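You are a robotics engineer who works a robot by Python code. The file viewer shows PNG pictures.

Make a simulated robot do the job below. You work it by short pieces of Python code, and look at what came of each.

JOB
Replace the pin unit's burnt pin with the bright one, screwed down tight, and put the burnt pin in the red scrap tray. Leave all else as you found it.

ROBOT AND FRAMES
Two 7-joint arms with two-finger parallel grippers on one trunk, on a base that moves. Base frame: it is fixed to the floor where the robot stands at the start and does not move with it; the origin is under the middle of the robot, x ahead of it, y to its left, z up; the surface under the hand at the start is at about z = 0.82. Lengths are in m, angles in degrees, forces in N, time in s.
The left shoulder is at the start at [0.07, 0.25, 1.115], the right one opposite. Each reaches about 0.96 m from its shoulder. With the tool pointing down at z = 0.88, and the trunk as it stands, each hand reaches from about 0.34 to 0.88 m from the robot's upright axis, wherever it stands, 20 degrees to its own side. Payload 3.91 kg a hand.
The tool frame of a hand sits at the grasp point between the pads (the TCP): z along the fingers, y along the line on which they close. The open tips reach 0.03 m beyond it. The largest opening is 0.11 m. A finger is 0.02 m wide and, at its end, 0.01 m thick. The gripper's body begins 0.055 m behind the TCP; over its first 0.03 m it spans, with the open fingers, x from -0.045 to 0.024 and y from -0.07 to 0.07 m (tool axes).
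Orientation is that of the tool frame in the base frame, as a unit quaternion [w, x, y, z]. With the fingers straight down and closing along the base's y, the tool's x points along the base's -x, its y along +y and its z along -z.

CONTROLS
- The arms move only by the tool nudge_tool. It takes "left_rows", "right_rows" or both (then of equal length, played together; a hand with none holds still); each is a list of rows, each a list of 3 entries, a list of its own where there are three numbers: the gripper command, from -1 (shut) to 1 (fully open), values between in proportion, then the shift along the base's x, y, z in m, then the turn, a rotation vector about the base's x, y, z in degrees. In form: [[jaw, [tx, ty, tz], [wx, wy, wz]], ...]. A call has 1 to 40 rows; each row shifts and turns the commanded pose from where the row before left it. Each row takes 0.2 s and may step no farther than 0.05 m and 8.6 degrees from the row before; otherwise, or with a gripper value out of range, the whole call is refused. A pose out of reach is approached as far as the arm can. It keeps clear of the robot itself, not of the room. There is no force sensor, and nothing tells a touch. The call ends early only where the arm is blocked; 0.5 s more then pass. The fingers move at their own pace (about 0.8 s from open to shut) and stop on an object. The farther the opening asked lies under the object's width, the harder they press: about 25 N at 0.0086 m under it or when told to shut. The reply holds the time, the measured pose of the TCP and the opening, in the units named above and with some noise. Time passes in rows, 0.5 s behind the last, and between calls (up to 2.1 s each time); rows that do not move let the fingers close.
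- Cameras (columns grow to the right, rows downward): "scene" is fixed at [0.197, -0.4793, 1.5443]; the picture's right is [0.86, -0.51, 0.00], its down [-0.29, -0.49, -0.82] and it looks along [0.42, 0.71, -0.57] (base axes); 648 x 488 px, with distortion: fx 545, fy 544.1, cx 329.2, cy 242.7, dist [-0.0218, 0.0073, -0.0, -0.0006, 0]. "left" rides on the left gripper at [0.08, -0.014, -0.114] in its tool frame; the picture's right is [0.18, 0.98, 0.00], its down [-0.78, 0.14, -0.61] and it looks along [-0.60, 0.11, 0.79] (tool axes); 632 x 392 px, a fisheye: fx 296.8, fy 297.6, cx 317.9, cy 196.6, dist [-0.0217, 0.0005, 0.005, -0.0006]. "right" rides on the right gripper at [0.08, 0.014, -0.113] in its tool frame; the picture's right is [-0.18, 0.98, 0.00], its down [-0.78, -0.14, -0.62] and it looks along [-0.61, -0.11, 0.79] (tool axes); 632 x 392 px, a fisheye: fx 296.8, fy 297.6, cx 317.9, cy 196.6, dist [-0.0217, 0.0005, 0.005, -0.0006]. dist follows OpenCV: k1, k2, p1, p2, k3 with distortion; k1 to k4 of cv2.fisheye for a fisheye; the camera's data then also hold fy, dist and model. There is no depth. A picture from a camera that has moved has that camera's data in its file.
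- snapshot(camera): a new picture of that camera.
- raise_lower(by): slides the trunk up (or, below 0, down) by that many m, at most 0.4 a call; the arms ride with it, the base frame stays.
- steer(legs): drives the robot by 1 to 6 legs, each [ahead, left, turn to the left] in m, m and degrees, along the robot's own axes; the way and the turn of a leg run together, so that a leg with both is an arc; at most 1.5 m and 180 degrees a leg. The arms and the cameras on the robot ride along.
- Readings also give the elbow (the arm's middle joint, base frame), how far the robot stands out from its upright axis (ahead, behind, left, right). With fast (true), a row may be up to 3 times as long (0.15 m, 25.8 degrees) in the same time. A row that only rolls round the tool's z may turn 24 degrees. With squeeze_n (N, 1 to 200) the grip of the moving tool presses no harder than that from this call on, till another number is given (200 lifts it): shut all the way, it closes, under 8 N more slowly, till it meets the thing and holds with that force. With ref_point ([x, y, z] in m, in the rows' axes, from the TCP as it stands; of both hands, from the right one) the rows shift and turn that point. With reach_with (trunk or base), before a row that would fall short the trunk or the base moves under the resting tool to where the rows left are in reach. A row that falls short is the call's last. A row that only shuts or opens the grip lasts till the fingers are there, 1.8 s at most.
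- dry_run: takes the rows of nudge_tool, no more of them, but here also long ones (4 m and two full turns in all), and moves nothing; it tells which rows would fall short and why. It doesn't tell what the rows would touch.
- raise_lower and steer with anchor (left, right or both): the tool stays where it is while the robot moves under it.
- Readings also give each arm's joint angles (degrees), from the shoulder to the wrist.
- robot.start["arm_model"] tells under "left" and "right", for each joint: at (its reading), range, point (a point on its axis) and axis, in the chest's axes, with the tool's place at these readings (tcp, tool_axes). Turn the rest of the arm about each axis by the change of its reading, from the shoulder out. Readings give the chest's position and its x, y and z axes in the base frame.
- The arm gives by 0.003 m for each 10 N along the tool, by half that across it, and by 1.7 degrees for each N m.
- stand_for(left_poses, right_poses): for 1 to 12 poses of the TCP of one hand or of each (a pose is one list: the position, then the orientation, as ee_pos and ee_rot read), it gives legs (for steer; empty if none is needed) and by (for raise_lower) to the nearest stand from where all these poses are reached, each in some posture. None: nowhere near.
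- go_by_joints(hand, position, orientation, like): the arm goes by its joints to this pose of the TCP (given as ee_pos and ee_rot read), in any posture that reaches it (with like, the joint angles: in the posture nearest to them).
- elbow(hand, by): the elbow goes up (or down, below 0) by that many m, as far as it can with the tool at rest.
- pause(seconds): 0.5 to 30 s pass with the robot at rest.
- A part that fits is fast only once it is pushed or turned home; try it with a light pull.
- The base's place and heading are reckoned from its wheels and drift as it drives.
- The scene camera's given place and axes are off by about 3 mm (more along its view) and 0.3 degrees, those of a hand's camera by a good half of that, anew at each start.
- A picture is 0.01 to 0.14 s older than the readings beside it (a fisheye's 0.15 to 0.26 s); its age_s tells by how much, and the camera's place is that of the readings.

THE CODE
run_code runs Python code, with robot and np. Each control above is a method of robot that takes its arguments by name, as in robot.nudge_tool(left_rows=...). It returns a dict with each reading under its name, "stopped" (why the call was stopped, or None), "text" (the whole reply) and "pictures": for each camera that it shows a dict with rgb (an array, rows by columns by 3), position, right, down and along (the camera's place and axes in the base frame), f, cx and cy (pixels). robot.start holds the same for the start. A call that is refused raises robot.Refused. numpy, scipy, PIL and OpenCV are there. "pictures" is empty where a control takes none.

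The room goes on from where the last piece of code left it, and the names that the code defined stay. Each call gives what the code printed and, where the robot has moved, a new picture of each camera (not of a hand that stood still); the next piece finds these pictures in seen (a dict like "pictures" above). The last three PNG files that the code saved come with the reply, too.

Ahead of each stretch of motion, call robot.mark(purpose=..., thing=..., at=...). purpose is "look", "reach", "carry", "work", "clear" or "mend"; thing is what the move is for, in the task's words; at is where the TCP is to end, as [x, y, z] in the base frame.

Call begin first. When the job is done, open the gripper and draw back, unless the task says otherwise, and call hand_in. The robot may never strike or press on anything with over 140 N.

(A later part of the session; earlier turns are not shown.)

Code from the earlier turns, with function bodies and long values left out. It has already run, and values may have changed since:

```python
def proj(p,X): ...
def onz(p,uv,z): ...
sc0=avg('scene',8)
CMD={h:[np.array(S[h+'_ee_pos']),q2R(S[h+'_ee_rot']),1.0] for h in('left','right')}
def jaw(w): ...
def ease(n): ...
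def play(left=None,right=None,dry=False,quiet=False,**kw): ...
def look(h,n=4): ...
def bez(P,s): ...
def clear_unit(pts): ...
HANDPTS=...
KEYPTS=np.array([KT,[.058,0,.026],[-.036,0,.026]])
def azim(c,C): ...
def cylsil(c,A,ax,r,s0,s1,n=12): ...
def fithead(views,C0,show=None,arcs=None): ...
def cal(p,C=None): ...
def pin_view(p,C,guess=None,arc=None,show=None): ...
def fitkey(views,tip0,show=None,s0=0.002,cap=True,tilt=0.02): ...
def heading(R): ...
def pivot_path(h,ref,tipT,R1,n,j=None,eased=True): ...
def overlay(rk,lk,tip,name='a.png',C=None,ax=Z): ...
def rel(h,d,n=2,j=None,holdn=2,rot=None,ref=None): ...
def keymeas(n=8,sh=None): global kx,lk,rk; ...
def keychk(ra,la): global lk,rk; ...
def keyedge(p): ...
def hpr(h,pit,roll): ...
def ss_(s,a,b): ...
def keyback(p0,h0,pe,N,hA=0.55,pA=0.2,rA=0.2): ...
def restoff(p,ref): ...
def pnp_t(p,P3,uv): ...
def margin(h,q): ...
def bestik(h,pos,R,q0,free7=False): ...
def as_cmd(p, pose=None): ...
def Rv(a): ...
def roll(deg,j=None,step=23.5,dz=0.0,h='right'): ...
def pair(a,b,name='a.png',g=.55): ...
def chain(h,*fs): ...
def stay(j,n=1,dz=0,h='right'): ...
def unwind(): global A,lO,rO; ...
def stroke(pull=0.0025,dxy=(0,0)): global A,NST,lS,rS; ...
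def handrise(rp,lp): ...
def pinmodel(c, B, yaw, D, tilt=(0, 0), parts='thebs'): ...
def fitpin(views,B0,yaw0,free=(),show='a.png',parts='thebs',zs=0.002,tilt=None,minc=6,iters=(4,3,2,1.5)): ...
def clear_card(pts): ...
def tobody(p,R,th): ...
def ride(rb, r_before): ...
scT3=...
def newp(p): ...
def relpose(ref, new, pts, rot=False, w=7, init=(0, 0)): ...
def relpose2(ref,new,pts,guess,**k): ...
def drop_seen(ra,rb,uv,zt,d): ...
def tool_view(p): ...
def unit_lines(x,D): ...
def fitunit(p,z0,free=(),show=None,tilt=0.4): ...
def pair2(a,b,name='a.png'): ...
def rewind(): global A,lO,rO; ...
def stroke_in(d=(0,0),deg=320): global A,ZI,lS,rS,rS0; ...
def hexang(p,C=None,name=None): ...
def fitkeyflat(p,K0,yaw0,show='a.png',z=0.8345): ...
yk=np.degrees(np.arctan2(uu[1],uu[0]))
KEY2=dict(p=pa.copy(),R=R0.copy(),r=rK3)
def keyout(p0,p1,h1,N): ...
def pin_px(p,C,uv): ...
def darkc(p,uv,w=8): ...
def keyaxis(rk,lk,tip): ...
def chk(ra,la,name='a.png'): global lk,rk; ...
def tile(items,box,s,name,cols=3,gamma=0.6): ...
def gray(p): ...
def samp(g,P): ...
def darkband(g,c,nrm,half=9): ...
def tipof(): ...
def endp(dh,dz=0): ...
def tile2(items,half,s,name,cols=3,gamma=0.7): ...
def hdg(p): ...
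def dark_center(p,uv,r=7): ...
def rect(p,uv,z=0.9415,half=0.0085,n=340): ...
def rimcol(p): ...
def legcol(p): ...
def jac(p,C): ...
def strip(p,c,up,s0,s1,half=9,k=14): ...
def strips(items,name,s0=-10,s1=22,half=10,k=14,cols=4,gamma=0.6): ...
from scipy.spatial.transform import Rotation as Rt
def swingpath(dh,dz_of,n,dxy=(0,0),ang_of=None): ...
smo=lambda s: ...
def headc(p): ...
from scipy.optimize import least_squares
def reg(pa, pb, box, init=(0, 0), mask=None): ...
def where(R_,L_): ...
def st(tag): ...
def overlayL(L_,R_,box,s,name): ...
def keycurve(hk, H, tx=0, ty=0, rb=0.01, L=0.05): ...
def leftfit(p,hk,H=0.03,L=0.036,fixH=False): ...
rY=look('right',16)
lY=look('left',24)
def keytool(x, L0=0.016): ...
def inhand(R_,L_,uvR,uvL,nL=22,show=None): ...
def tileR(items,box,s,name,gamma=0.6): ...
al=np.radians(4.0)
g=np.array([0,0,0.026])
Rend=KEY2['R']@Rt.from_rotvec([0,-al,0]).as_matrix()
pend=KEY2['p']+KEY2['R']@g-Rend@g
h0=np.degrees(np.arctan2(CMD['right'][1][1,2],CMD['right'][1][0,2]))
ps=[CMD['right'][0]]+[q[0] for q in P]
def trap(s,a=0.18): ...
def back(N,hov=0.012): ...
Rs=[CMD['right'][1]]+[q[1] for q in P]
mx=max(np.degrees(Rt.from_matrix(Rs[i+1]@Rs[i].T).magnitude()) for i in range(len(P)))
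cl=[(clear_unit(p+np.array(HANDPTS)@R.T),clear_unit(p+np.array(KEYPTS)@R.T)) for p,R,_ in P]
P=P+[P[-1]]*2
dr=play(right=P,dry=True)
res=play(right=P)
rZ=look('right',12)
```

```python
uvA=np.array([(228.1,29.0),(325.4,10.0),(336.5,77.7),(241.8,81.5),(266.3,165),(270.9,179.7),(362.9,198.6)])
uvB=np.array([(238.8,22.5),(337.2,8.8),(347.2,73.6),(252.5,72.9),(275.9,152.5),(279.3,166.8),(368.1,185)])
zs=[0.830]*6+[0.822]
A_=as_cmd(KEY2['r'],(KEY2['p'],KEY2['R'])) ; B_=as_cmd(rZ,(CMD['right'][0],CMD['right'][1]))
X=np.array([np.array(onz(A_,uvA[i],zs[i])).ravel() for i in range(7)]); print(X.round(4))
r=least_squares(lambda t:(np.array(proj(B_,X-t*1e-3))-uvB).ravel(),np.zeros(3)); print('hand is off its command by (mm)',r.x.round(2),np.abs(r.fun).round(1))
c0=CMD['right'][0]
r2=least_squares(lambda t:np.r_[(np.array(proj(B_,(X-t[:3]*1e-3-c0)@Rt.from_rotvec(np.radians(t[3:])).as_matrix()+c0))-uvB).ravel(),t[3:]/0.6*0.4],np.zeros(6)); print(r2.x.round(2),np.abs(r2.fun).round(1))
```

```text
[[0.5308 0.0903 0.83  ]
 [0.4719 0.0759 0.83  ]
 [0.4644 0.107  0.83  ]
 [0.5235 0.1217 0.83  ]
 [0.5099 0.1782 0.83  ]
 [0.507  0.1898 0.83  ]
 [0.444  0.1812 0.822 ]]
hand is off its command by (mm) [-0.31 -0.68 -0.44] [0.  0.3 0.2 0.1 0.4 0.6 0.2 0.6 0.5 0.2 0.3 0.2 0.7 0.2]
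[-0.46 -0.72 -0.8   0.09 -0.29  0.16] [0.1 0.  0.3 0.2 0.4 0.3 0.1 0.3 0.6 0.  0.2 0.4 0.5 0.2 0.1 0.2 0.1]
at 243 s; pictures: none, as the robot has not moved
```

```python
p0,R0,_=CMD['right']
P=[(p0+np.array([0.0004*min(1,s*1.5),0.0007*min(1,s*1.5),-0.0113*s]),R0,-1) for s in (0.35,0.7,0.9,1.0)]; P=P+[P[-1]]*1
robot.mark(purpose='carry',thing='hex key onto its rest',at=P[-1][0].round(4).tolist())
res=play(right=P)
rZ2=look('right',12); print(np.round(legcol(rZ),1)); print(np.round(legcol(rZ2),1))
tile([('pick',KEY2['r']),('now',rZ2)],(215,0,400,215),4.4,'a.png',cols=2,gamma=0.7)
```

```text
right t 244.5 pos [0.4581 0.149  0.8562] err mm [-0.4 -0.  -0.1] deg [-0.62 -0.08 -0.22] w 0.0052 q [117.7, 3.3, -130.3, 124.9, -125.0, 51.4, -147.1]
[-2.4 -2.5 -2.2 -2.  -2.  -1.7 -1.6 -1.2 -1.2 -0.9 -0.6 -0.7 -0.3 -0.3  0.   0. ]
[-2.6 -2.3 -2.3 -2.  -2.  -1.7 -1.6 -1.2 -1.2 -1.  -0.6 -0.7 -0.4 -0.4  0.   0.1]
at 245 s; pictures: scene, right, a.png
```

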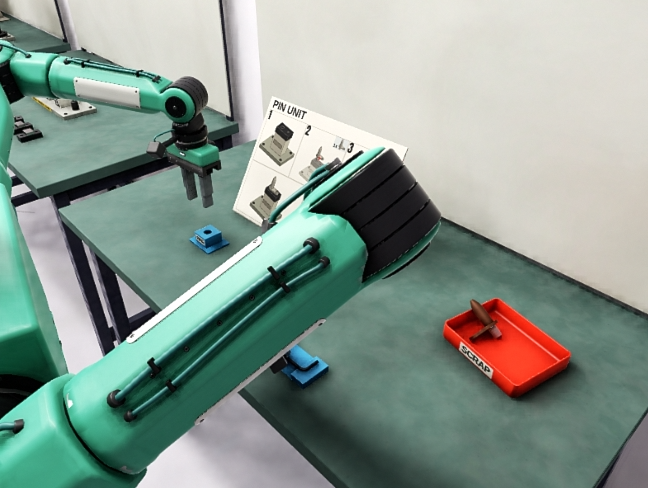

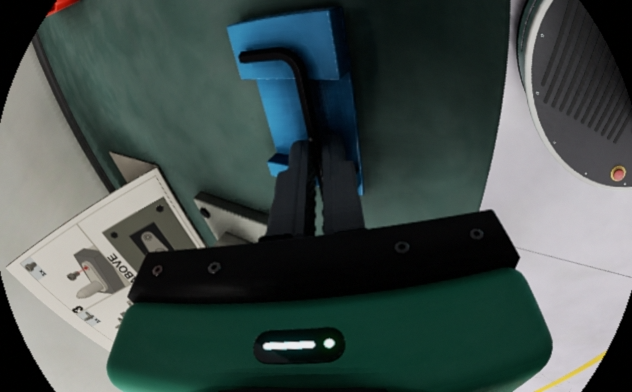

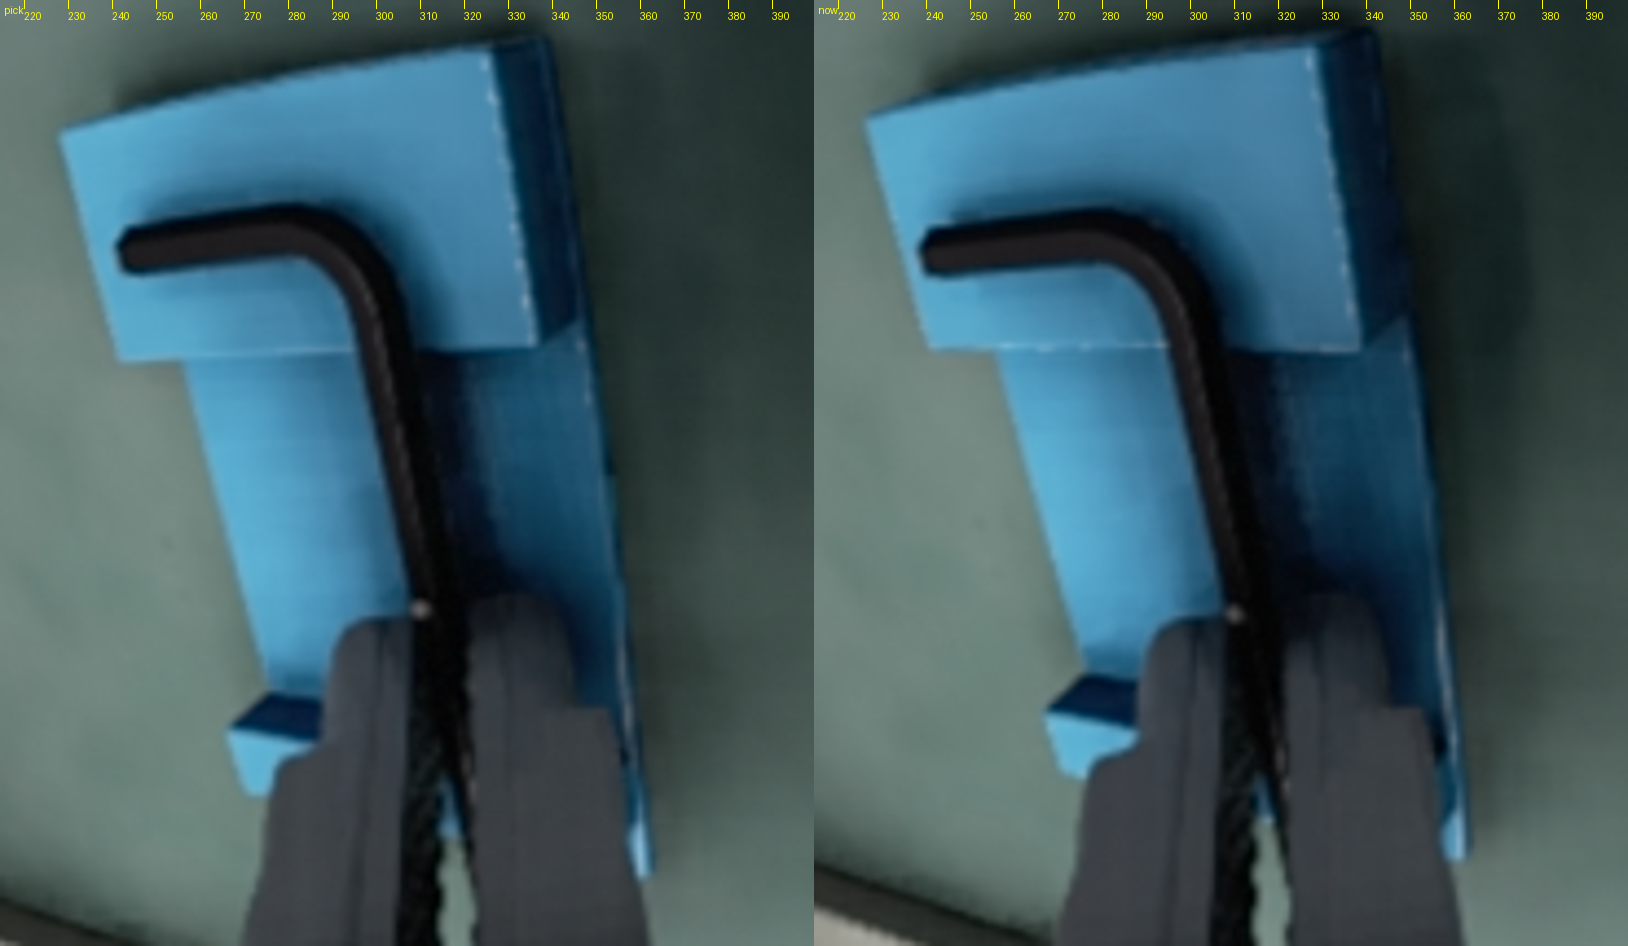

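```python
p0,R0,_=CMD['right']; zt=R0[:,2]; j0=jaw(0.0098)
P=[(p0,R0,j0),(p0,R0,j0)]
for dist,side,j in [(0.005,0,j0),(0.016,0,j0),(0.034,0,j0),(0.058,0.004,j0),(0.086,0.014,-0.4),(0.114,0.028,0.1),(0.138,0.042,0.6),(0.154,0.052,1),(0.16,0.056,1),(0.16,0.056,1)]:
    P.append((p0-zt*dist+np.array([0,-side,0]),R0,j))
pl,Rl,jl=CMD['left']; print(pl,jl)
nL=len(P); PL=[]
for i in range(nL):
    s=smo((i-3)/(nL-5)); PL.append((pl+s*np.array([-0.02,0.01,0.02]),Rl,jl+(1-jl)*s))
dr=play(left=PL,right=P,dry=True)
if 'every row is in reach' in dr['text']:
    robot.mark(purpose='clear',thing='hex key left on its rest, both hands drawn back',at=P[-1][0].round(4).tolist())
    res=play(left=PL,right=P); print(res['stopped'])
    rF=look('right',8); lF=look('left',12); sF=look('scene',8)
    tile([('rF',rF)],(160,0,480,240),4,'a.png',cols=1,gamma=0.8)
    tile([('lF',lF)],(20,70,240,240),6,'b.png',cols=1,gamma=0.8)
    tile([('sF',sF)],(170,180,600,420),3.5,'c.png',cols=1,gamma=0.9)
```

```text
[0.46  0.505 1.   ] -0.2727272727272727
right hand would fall short: row 11 (row 11: joint 4 at its end (1 is at the shoulder); short by 0.005 m and 0.0 degrees; the last pose is in reach with the trunk moved by -0.05 m; with reach_with the robot looks for a place from which the rows are in reach)
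at 245 s; pictures: scene
```

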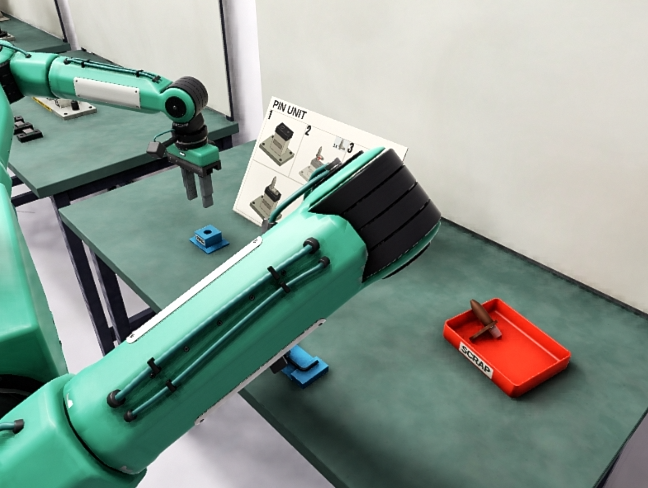

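```python
P=[(p0,R0,j0),(p0,R0,j0)]
for dist,up,j in [(0.005,0,j0),(0.016,0,j0),(0.032,0.002,j0),(0.046,0.013,j0),(0.054,0.035,-0.4),(0.058,0.06,0.1),(0.06,0.082,0.6),(0.06,0.095,1),(0.06,0.10,1),(0.06,0.10,1)]:
    P.append((p0-zt*dist+np.array([0,0,up]),R0,j))
dr=play(left=PL,right=P,dry=True)
if 'every row is in reach' in dr['text']:
    robot.mark(purpose='clear',thing='hex key left on its rest, both hands drawn back',at=P[-1][0].round(4).tolist())
    res=play(left=PL,right=P); print(res['stopped'])
    rF=look('right',8); lF=look('left',12); sF=look('scene',8)
    tile([('rF',rF)],(160,0,480,240),4,'a.png',cols=1,gamma=0.8)
    tile([('lF',lF)],(20,70,240,240),6,'b.png',cols=1,gamma=0.8)
    tile([('sF',sF)],(170,180,600,420),3.5,'c.png',cols=1,gamma=0.9)
```

```text
every row is in reach
left t 247.4 pos [0.4391 0.517  1.0185] err mm [-0.9  2.  -1.5] deg [-0.23 -0.04 -0.08] w 0.1096 q [-33.3, 107.3, 41.7, 121.3, 106.0, -88.1, 60.3]
right t 247.4 pos [0.428  0.1365 1.0074] err mm [-2.5 -1.  -0.8] deg [-0.39  0.03 -0.15] w 0.1101 q [137.5, 11.6, -119.8, 131.0, -97.8, 49.7, -163.0]
None
at 247 s; pictures: scene, right, left, a.png, b.png, c.png
```

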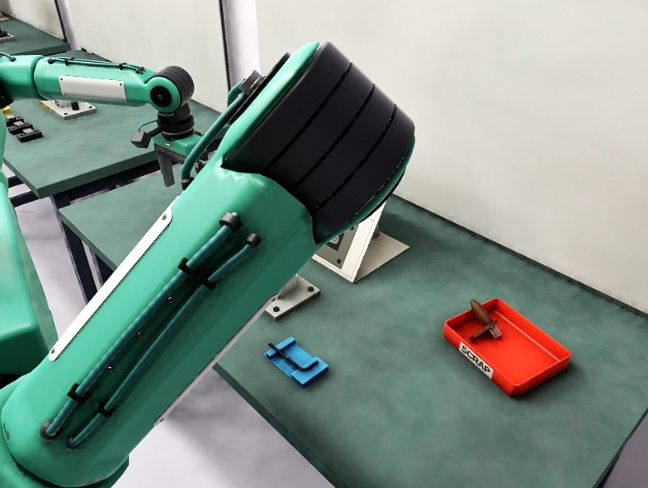

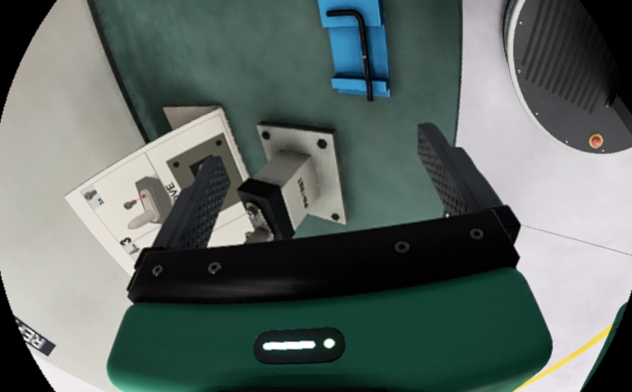

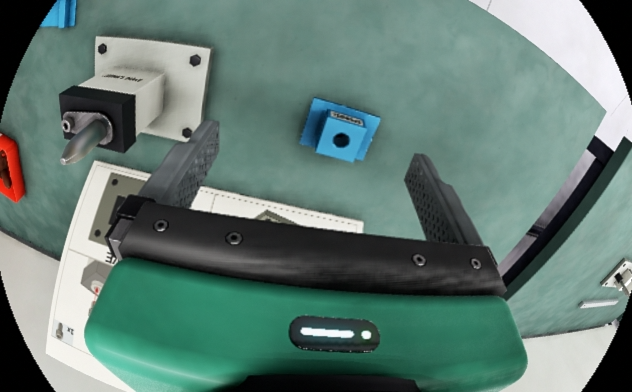

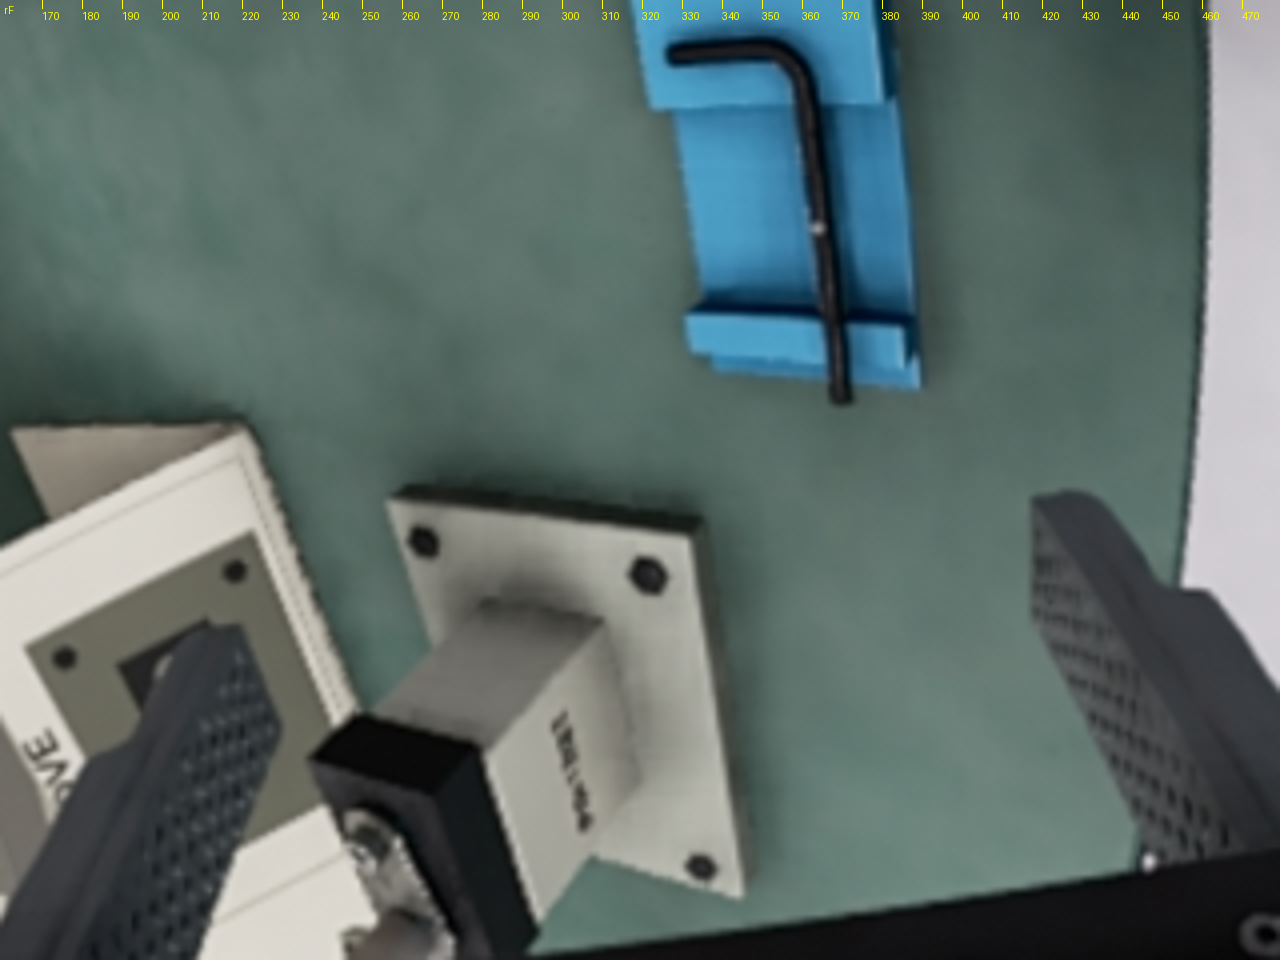

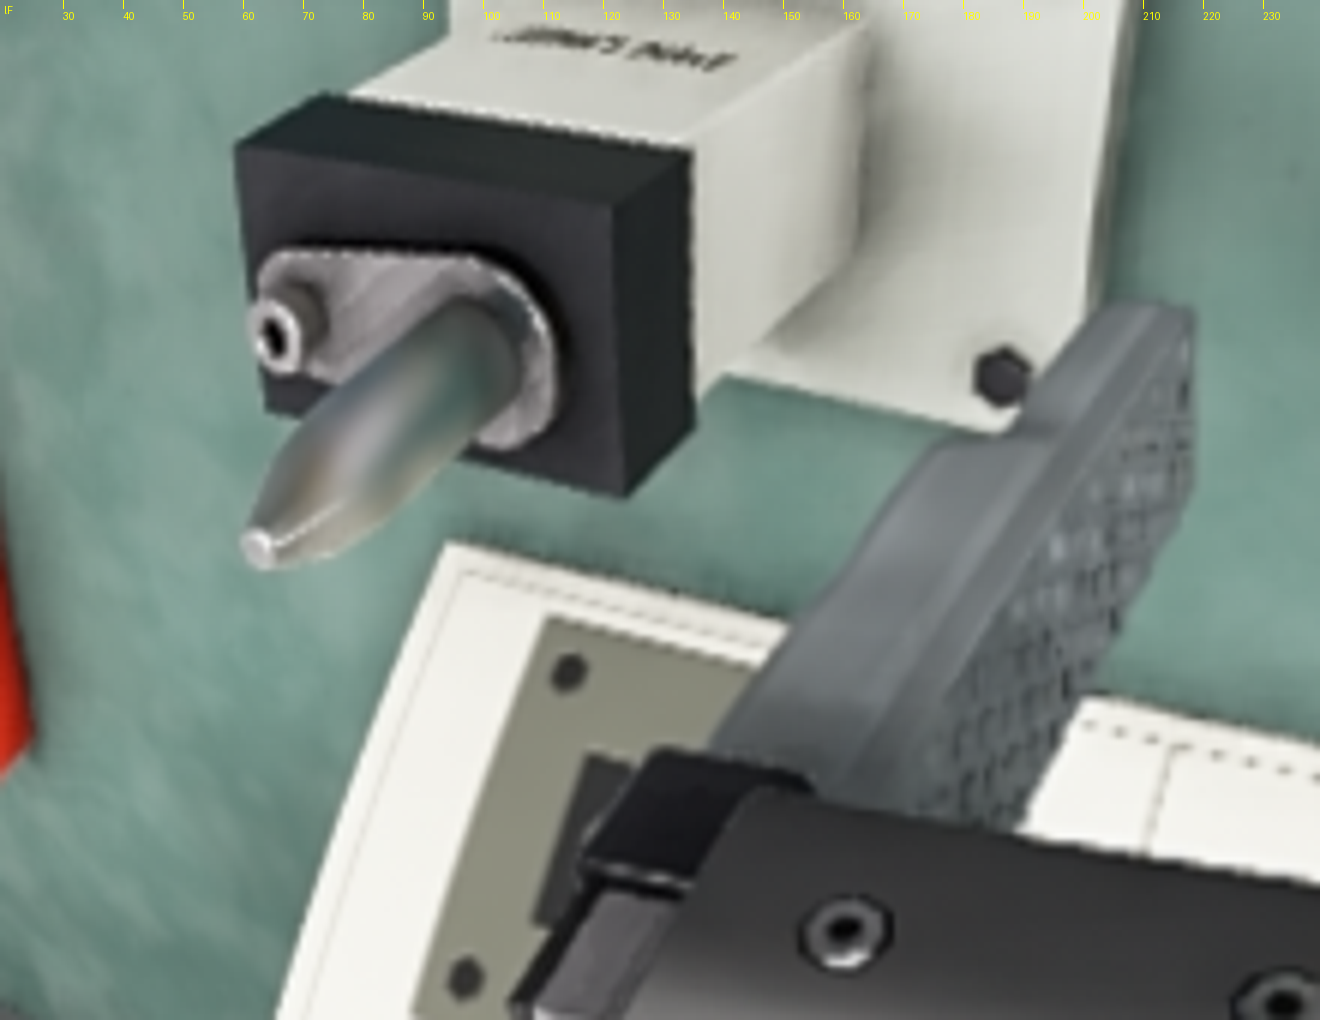

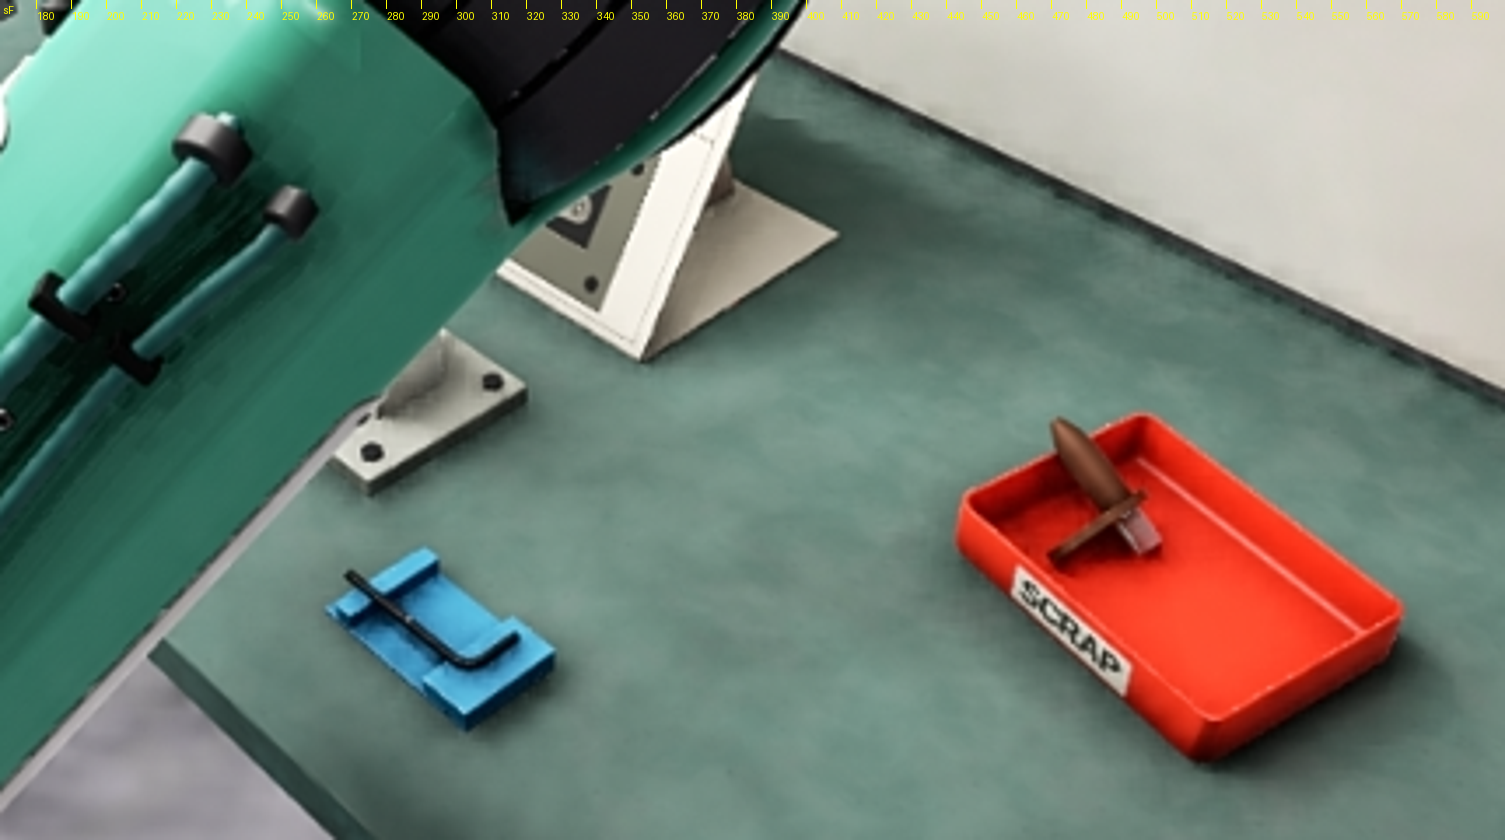

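```python
tile([('start',sc0),('end',sF)],(180,200,590,420),2.1,'a.png',cols=2,gamma=0.9)
for nm,box in [('key+rest',(258,334,332,392)),('tray near end',(490,355,575,400)),('card foot',(335,235,412,285)),('unit base',(272,280,325,322))]:
    print(nm,reg(sc0,sF,box))
# burnt pin's tip, from the scene and left views
def ray(p,uv):
    a=np.array(onz(p,np.array(uv,float),0.8)).ravel(); o=np.array(p['position']); d=a-o; return o,d/np.linalg.norm(d)
rim=[np.array(onz(sF,np.array(uv,float),0.845)).ravel().round(3) for uv in [(444,321),(496,297),(571,353),(516,386)]]; print('tray rim',rim)
for nm,uv,z in [('shank foot',(498,336),0.826),('flange toe',(472,340),0.826)]:
    print(nm,np.array(onz(sF,np.array(uv,float),z)).ravel().round(3))
for z in (0.85,0.86,0.87,0.88): print('tip if z',z,np.array(onz(sF,np.array((472,300.)),z)).ravel().round(3))
```

```text
key+rest (array([ 0.18, -0.3 ]), np.float64(12.2))
tray near end (array([ 9.62, -2.61]), np.float64(34.9))
card foot (array([-0.  ,  0.15]), np.float64(49.6))
unit base (array([0.07, 0.01]), np.float64(25.0))
Traceback (most recent call last):
  File "code159", line 6, in ray
    a=np.array(onz(p,np.array(uv,float),0.8)).ravel(); o=np.array(p['position']); d=a-o; return o,d/np.linalg.norm(d)
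               ~~~^^^^^^^^^^^^^^^^^^^^^^^^^^
  File "code2", line 34, in onz
    r=ray(p,uv); o=np.asarray(p['position'],float); return o+r*(z-o[2])/r[2]
  File "code159", line 6, in ray
    a=np.array(onz(p,np.array(uv,float),0.8)).ravel(); o=np.array(p['position']); d=a-o; return o,d/np.linalg.norm(d)
               ~~~^^^^^^^^^^^^^^^^^^^^^^^^^^
  File "code2", line 34, in onz
    r=ray(p,uv); o=np.asarray(p['position'],float); return o+r*(z-o[2])/r[2]
RecursionError: maximum recursion depth exceeded
at 247 s; pictures: a.png
```

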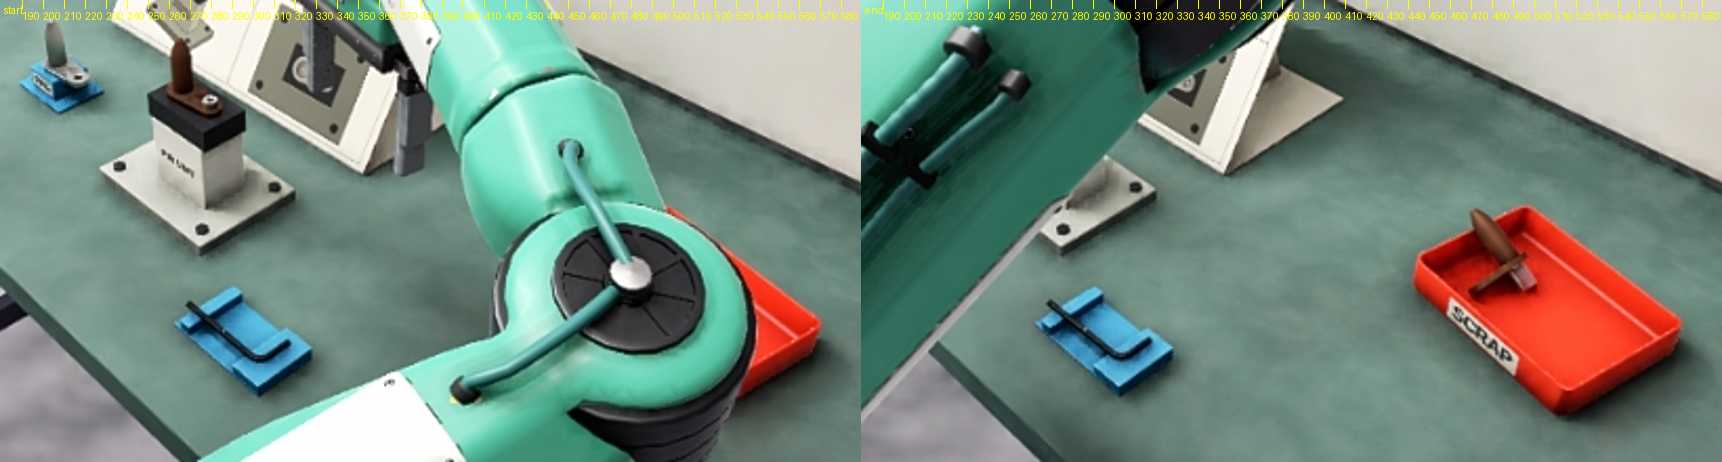

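```python
def back_z(p,uv,z):
    r=least_squares(lambda x:np.array(proj(p,np.array([[x[0],x[1],z]]))).ravel()-np.array(uv,float),[0.7,-0.1]); return np.array([*r.x,z])
print('tray corner',reg(sc0,sF,(548,338,578,372)))
rim=np.array([back_z(sF,uv,0.845) for uv in [(444,321),(496,297),(571,353),(516,386)]]); print(rim.round(3))
def inside(X):
    ds=[]
    for i in range(4):
        a,b=rim[i,:2],rim[(i+1)%4,:2]; e=(b-a)/np.linalg.norm(b-a); n=np.array([e[1],-e[0]])
        if n@(rim[:,:2].mean(0)-a)<0: n=-n
        ds.append(n@(X[:2]-a))
    return round(min(ds)*1000)
foot=back_z(sF,(497,336),0.827); toe=back_z(sF,(472,340),0.825)
print('foot',foot.round(3),inside(foot),'toe',toe.round(3),inside(toe))
for z in (0.84,0.85,0.86,0.87,0.88):
    T=back_z(sF,(472,300),z); print(z,T.round(3),'mm inside',inside(T),'length',round(np.linalg.norm(T-foot),3))
tile([('rX7',rX7),('rX6',rX6),('rY',rY)],(325,90,405,230),6,'a.png',cols=3,gamma=0.8)
```

```text
tray corner (array([-0.21, -0.17]), np.float64(4.3))
[[ 0.767  0.067  0.845]
 [ 0.902  0.068  0.845]
 [ 0.906 -0.111  0.845]
 [ 0.767 -0.115  0.845]]
foot [ 0.84  -0.001  0.827] 63 toe [0.794 0.016 0.825] 27
0.84 [0.859 0.09  0.84 ] mm inside -22 length 0.094
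0.85 [0.85  0.082 0.85 ] mm inside -14 length 0.087
0.86 [0.84  0.074 0.86 ] mm inside -6 length 0.082
0.87 [0.831 0.066 0.87 ] mm inside 2 length 0.08
0.88 [0.821 0.057 0.88 ] mm inside 10 length 0.081
at 247 s; pictures: a.png
```

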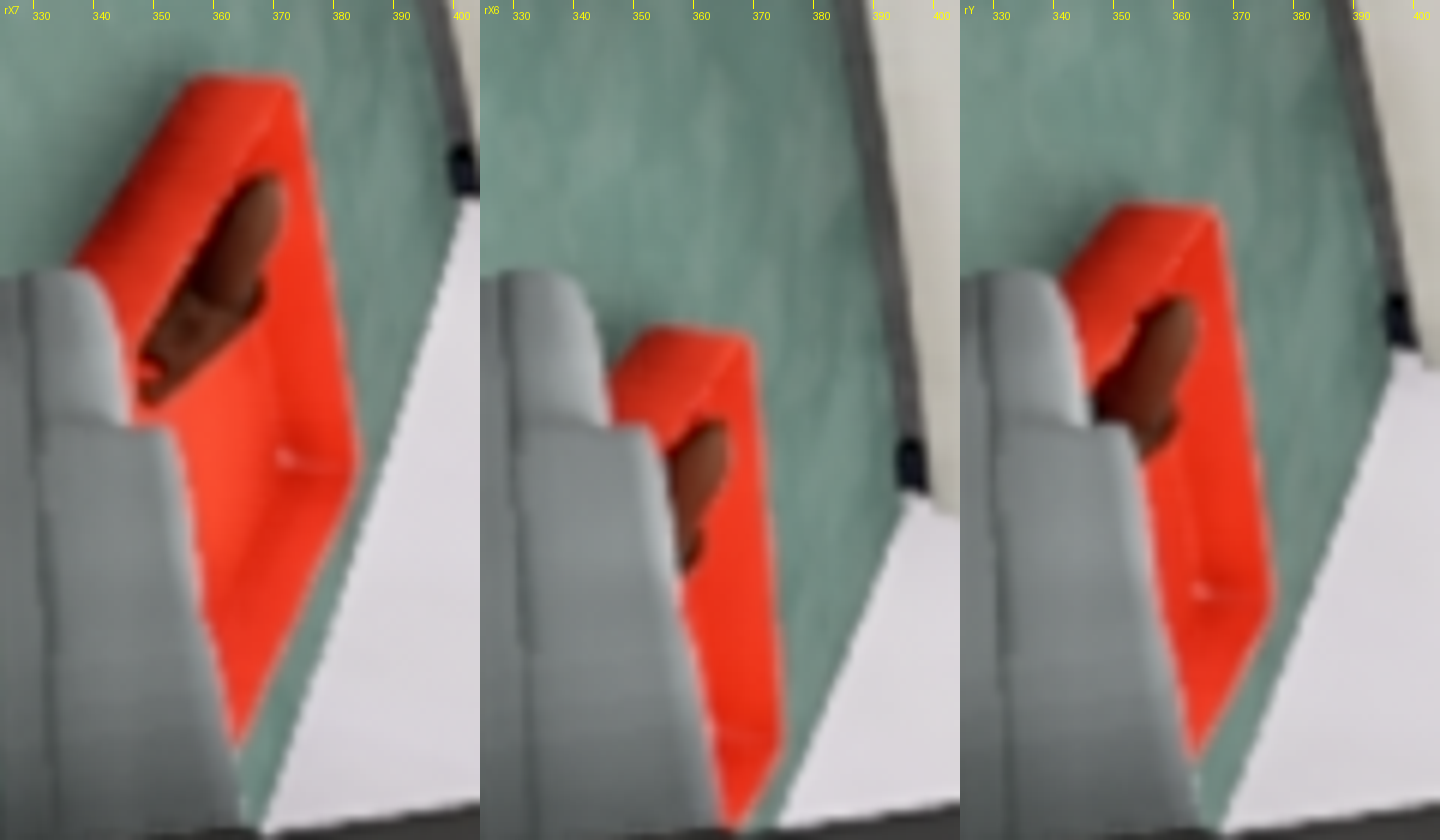

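```python
def tri(views,x0):
    r=least_squares(lambda x:np.concatenate([np.array(proj(p,np.array([x]))).ravel()-np.array(uv,float) for p,uv in views]),x0,x_scale=0.01); return r.x.round(4),np.abs(r.fun).max().round(1)
tile([('sF',sF)],(436,285,526,360),14,'a.png',cols=1,gamma=0.8)
tileR([('rX7',rX7),('rY',rY)],(332,95,392,220),9,'b.png',gamma=0.8)
tileR([('lF',lF),('lY',lY),('lX8',lX8)],(0,125,45,215),11,'c.png',gamma=0.8)
print('tip',tri([(sF,(472,300)),(rX7,(369.5,119.5))],[0.83,0.06,0.86]))
print('corner far+y',tri([(sF,(496.5,297)),(rX7,(372.5,102.5))],[0.9,0.06,0.85]))
print('corner far-y',tri([(sF,(571,353)),(rX7,(384.5,167))],[0.9,-0.11,0.85]))
print('corner near-y',tri([(sF,(516,386)),(rX7,(364,215))],[0.77,-0.11,0.85]))
```

```text
tip (array([0.8292, 0.0644, 0.87  ]), np.float64(0.6))
corner far+y (array([0.8912, 0.0592, 0.8543]), np.float64(0.8))
corner far-y (array([ 0.8969, -0.1156,  0.854 ]), np.float64(0.1))
corner near-y (array([ 0.76  , -0.1194,  0.8545]), np.float64(0.5))
at 247 s; pictures: a.png, b.png, c.png
```

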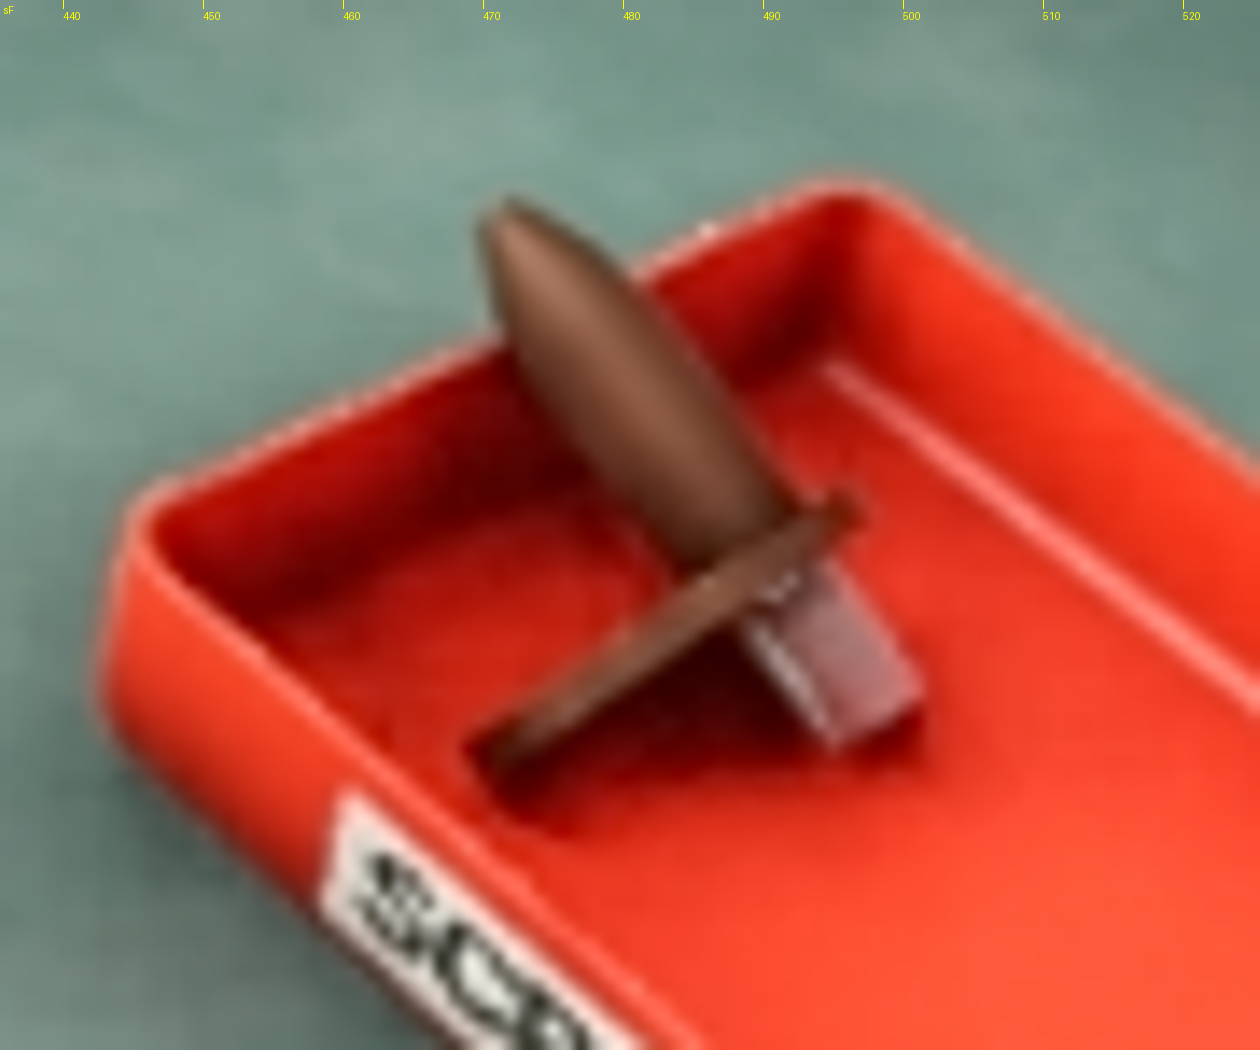

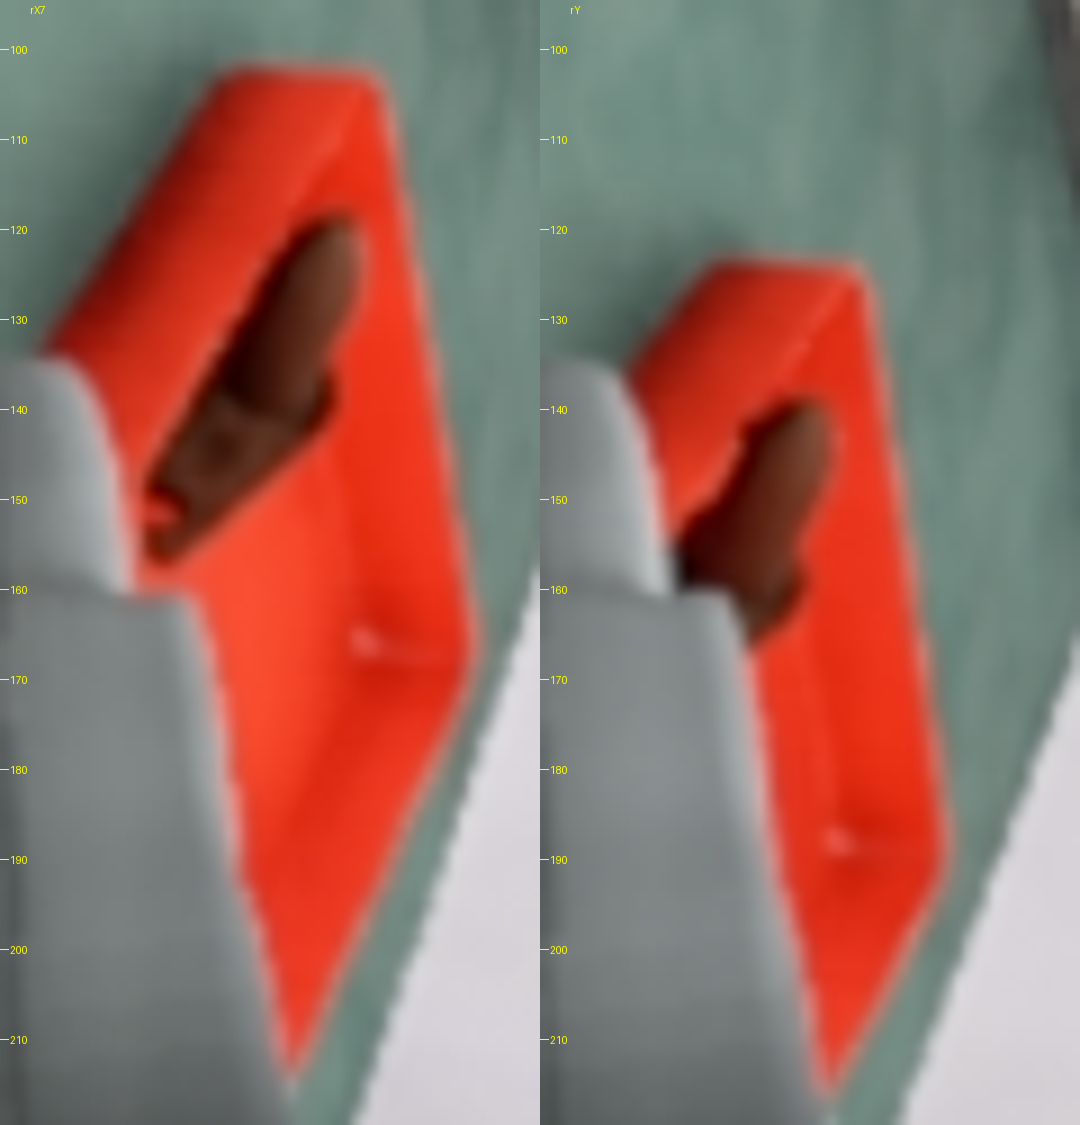

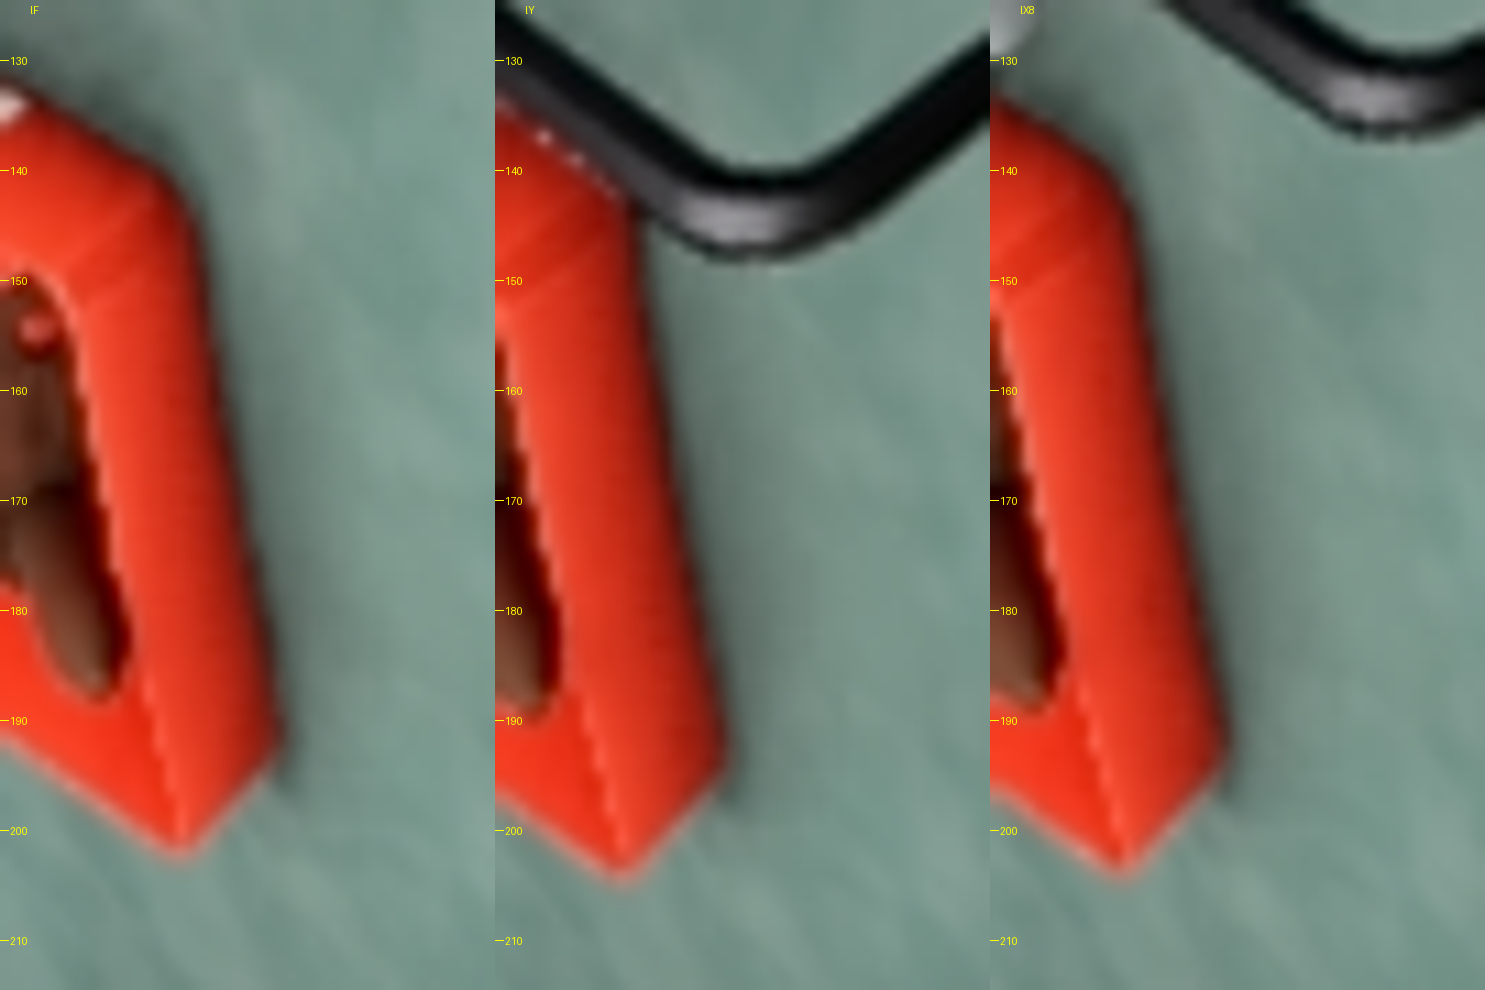

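```python
for uv in [(452,316.6),(460,313.2),(468,309.7),(483,302.6),(490,299.6)]:
    print(uv,back_z(sF,uv,0.8543).round(4))
print('tip',tri([(sF,(471.5,300)),(rX7,(369.5,119.0))],[0.83,0.06,0.86]), tri([(sF,(471.5,300)),(rY,(361.5,139.5))],[0.83,0.06,0.86]))
print('pin root',tri([(sF,(488,322.5)),(rX7,(361.5,137))],[0.83,0.02,0.84]))
print('still since it was set down',reg(scT3,sF,(462,296,506,344)) )
```

```text
(452, 316.6) [0.7802 0.0613 0.8543]
(460, 313.2) [0.7996 0.061  0.8543]
(468, 309.7) [0.8194 0.0608 0.8543]
(483, 302.6) [0.8586 0.0616 0.8543]
(490, 299.6) [0.8767 0.0613 0.8543]
tip (array([0.829 , 0.0654, 0.8699]), np.float64(0.4)) (array([0.8302, 0.0666, 0.8674]), np.float64(0.9))
pin root (array([0.833 , 0.0201, 0.8461]), np.float64(0.6))
still since it was set down (array([0.05, 0.03]), np.float64(6.3))
at 247 s; pictures: none, as the robot has not moved
```

Request:
hand_in()

```text
Handed in.
```

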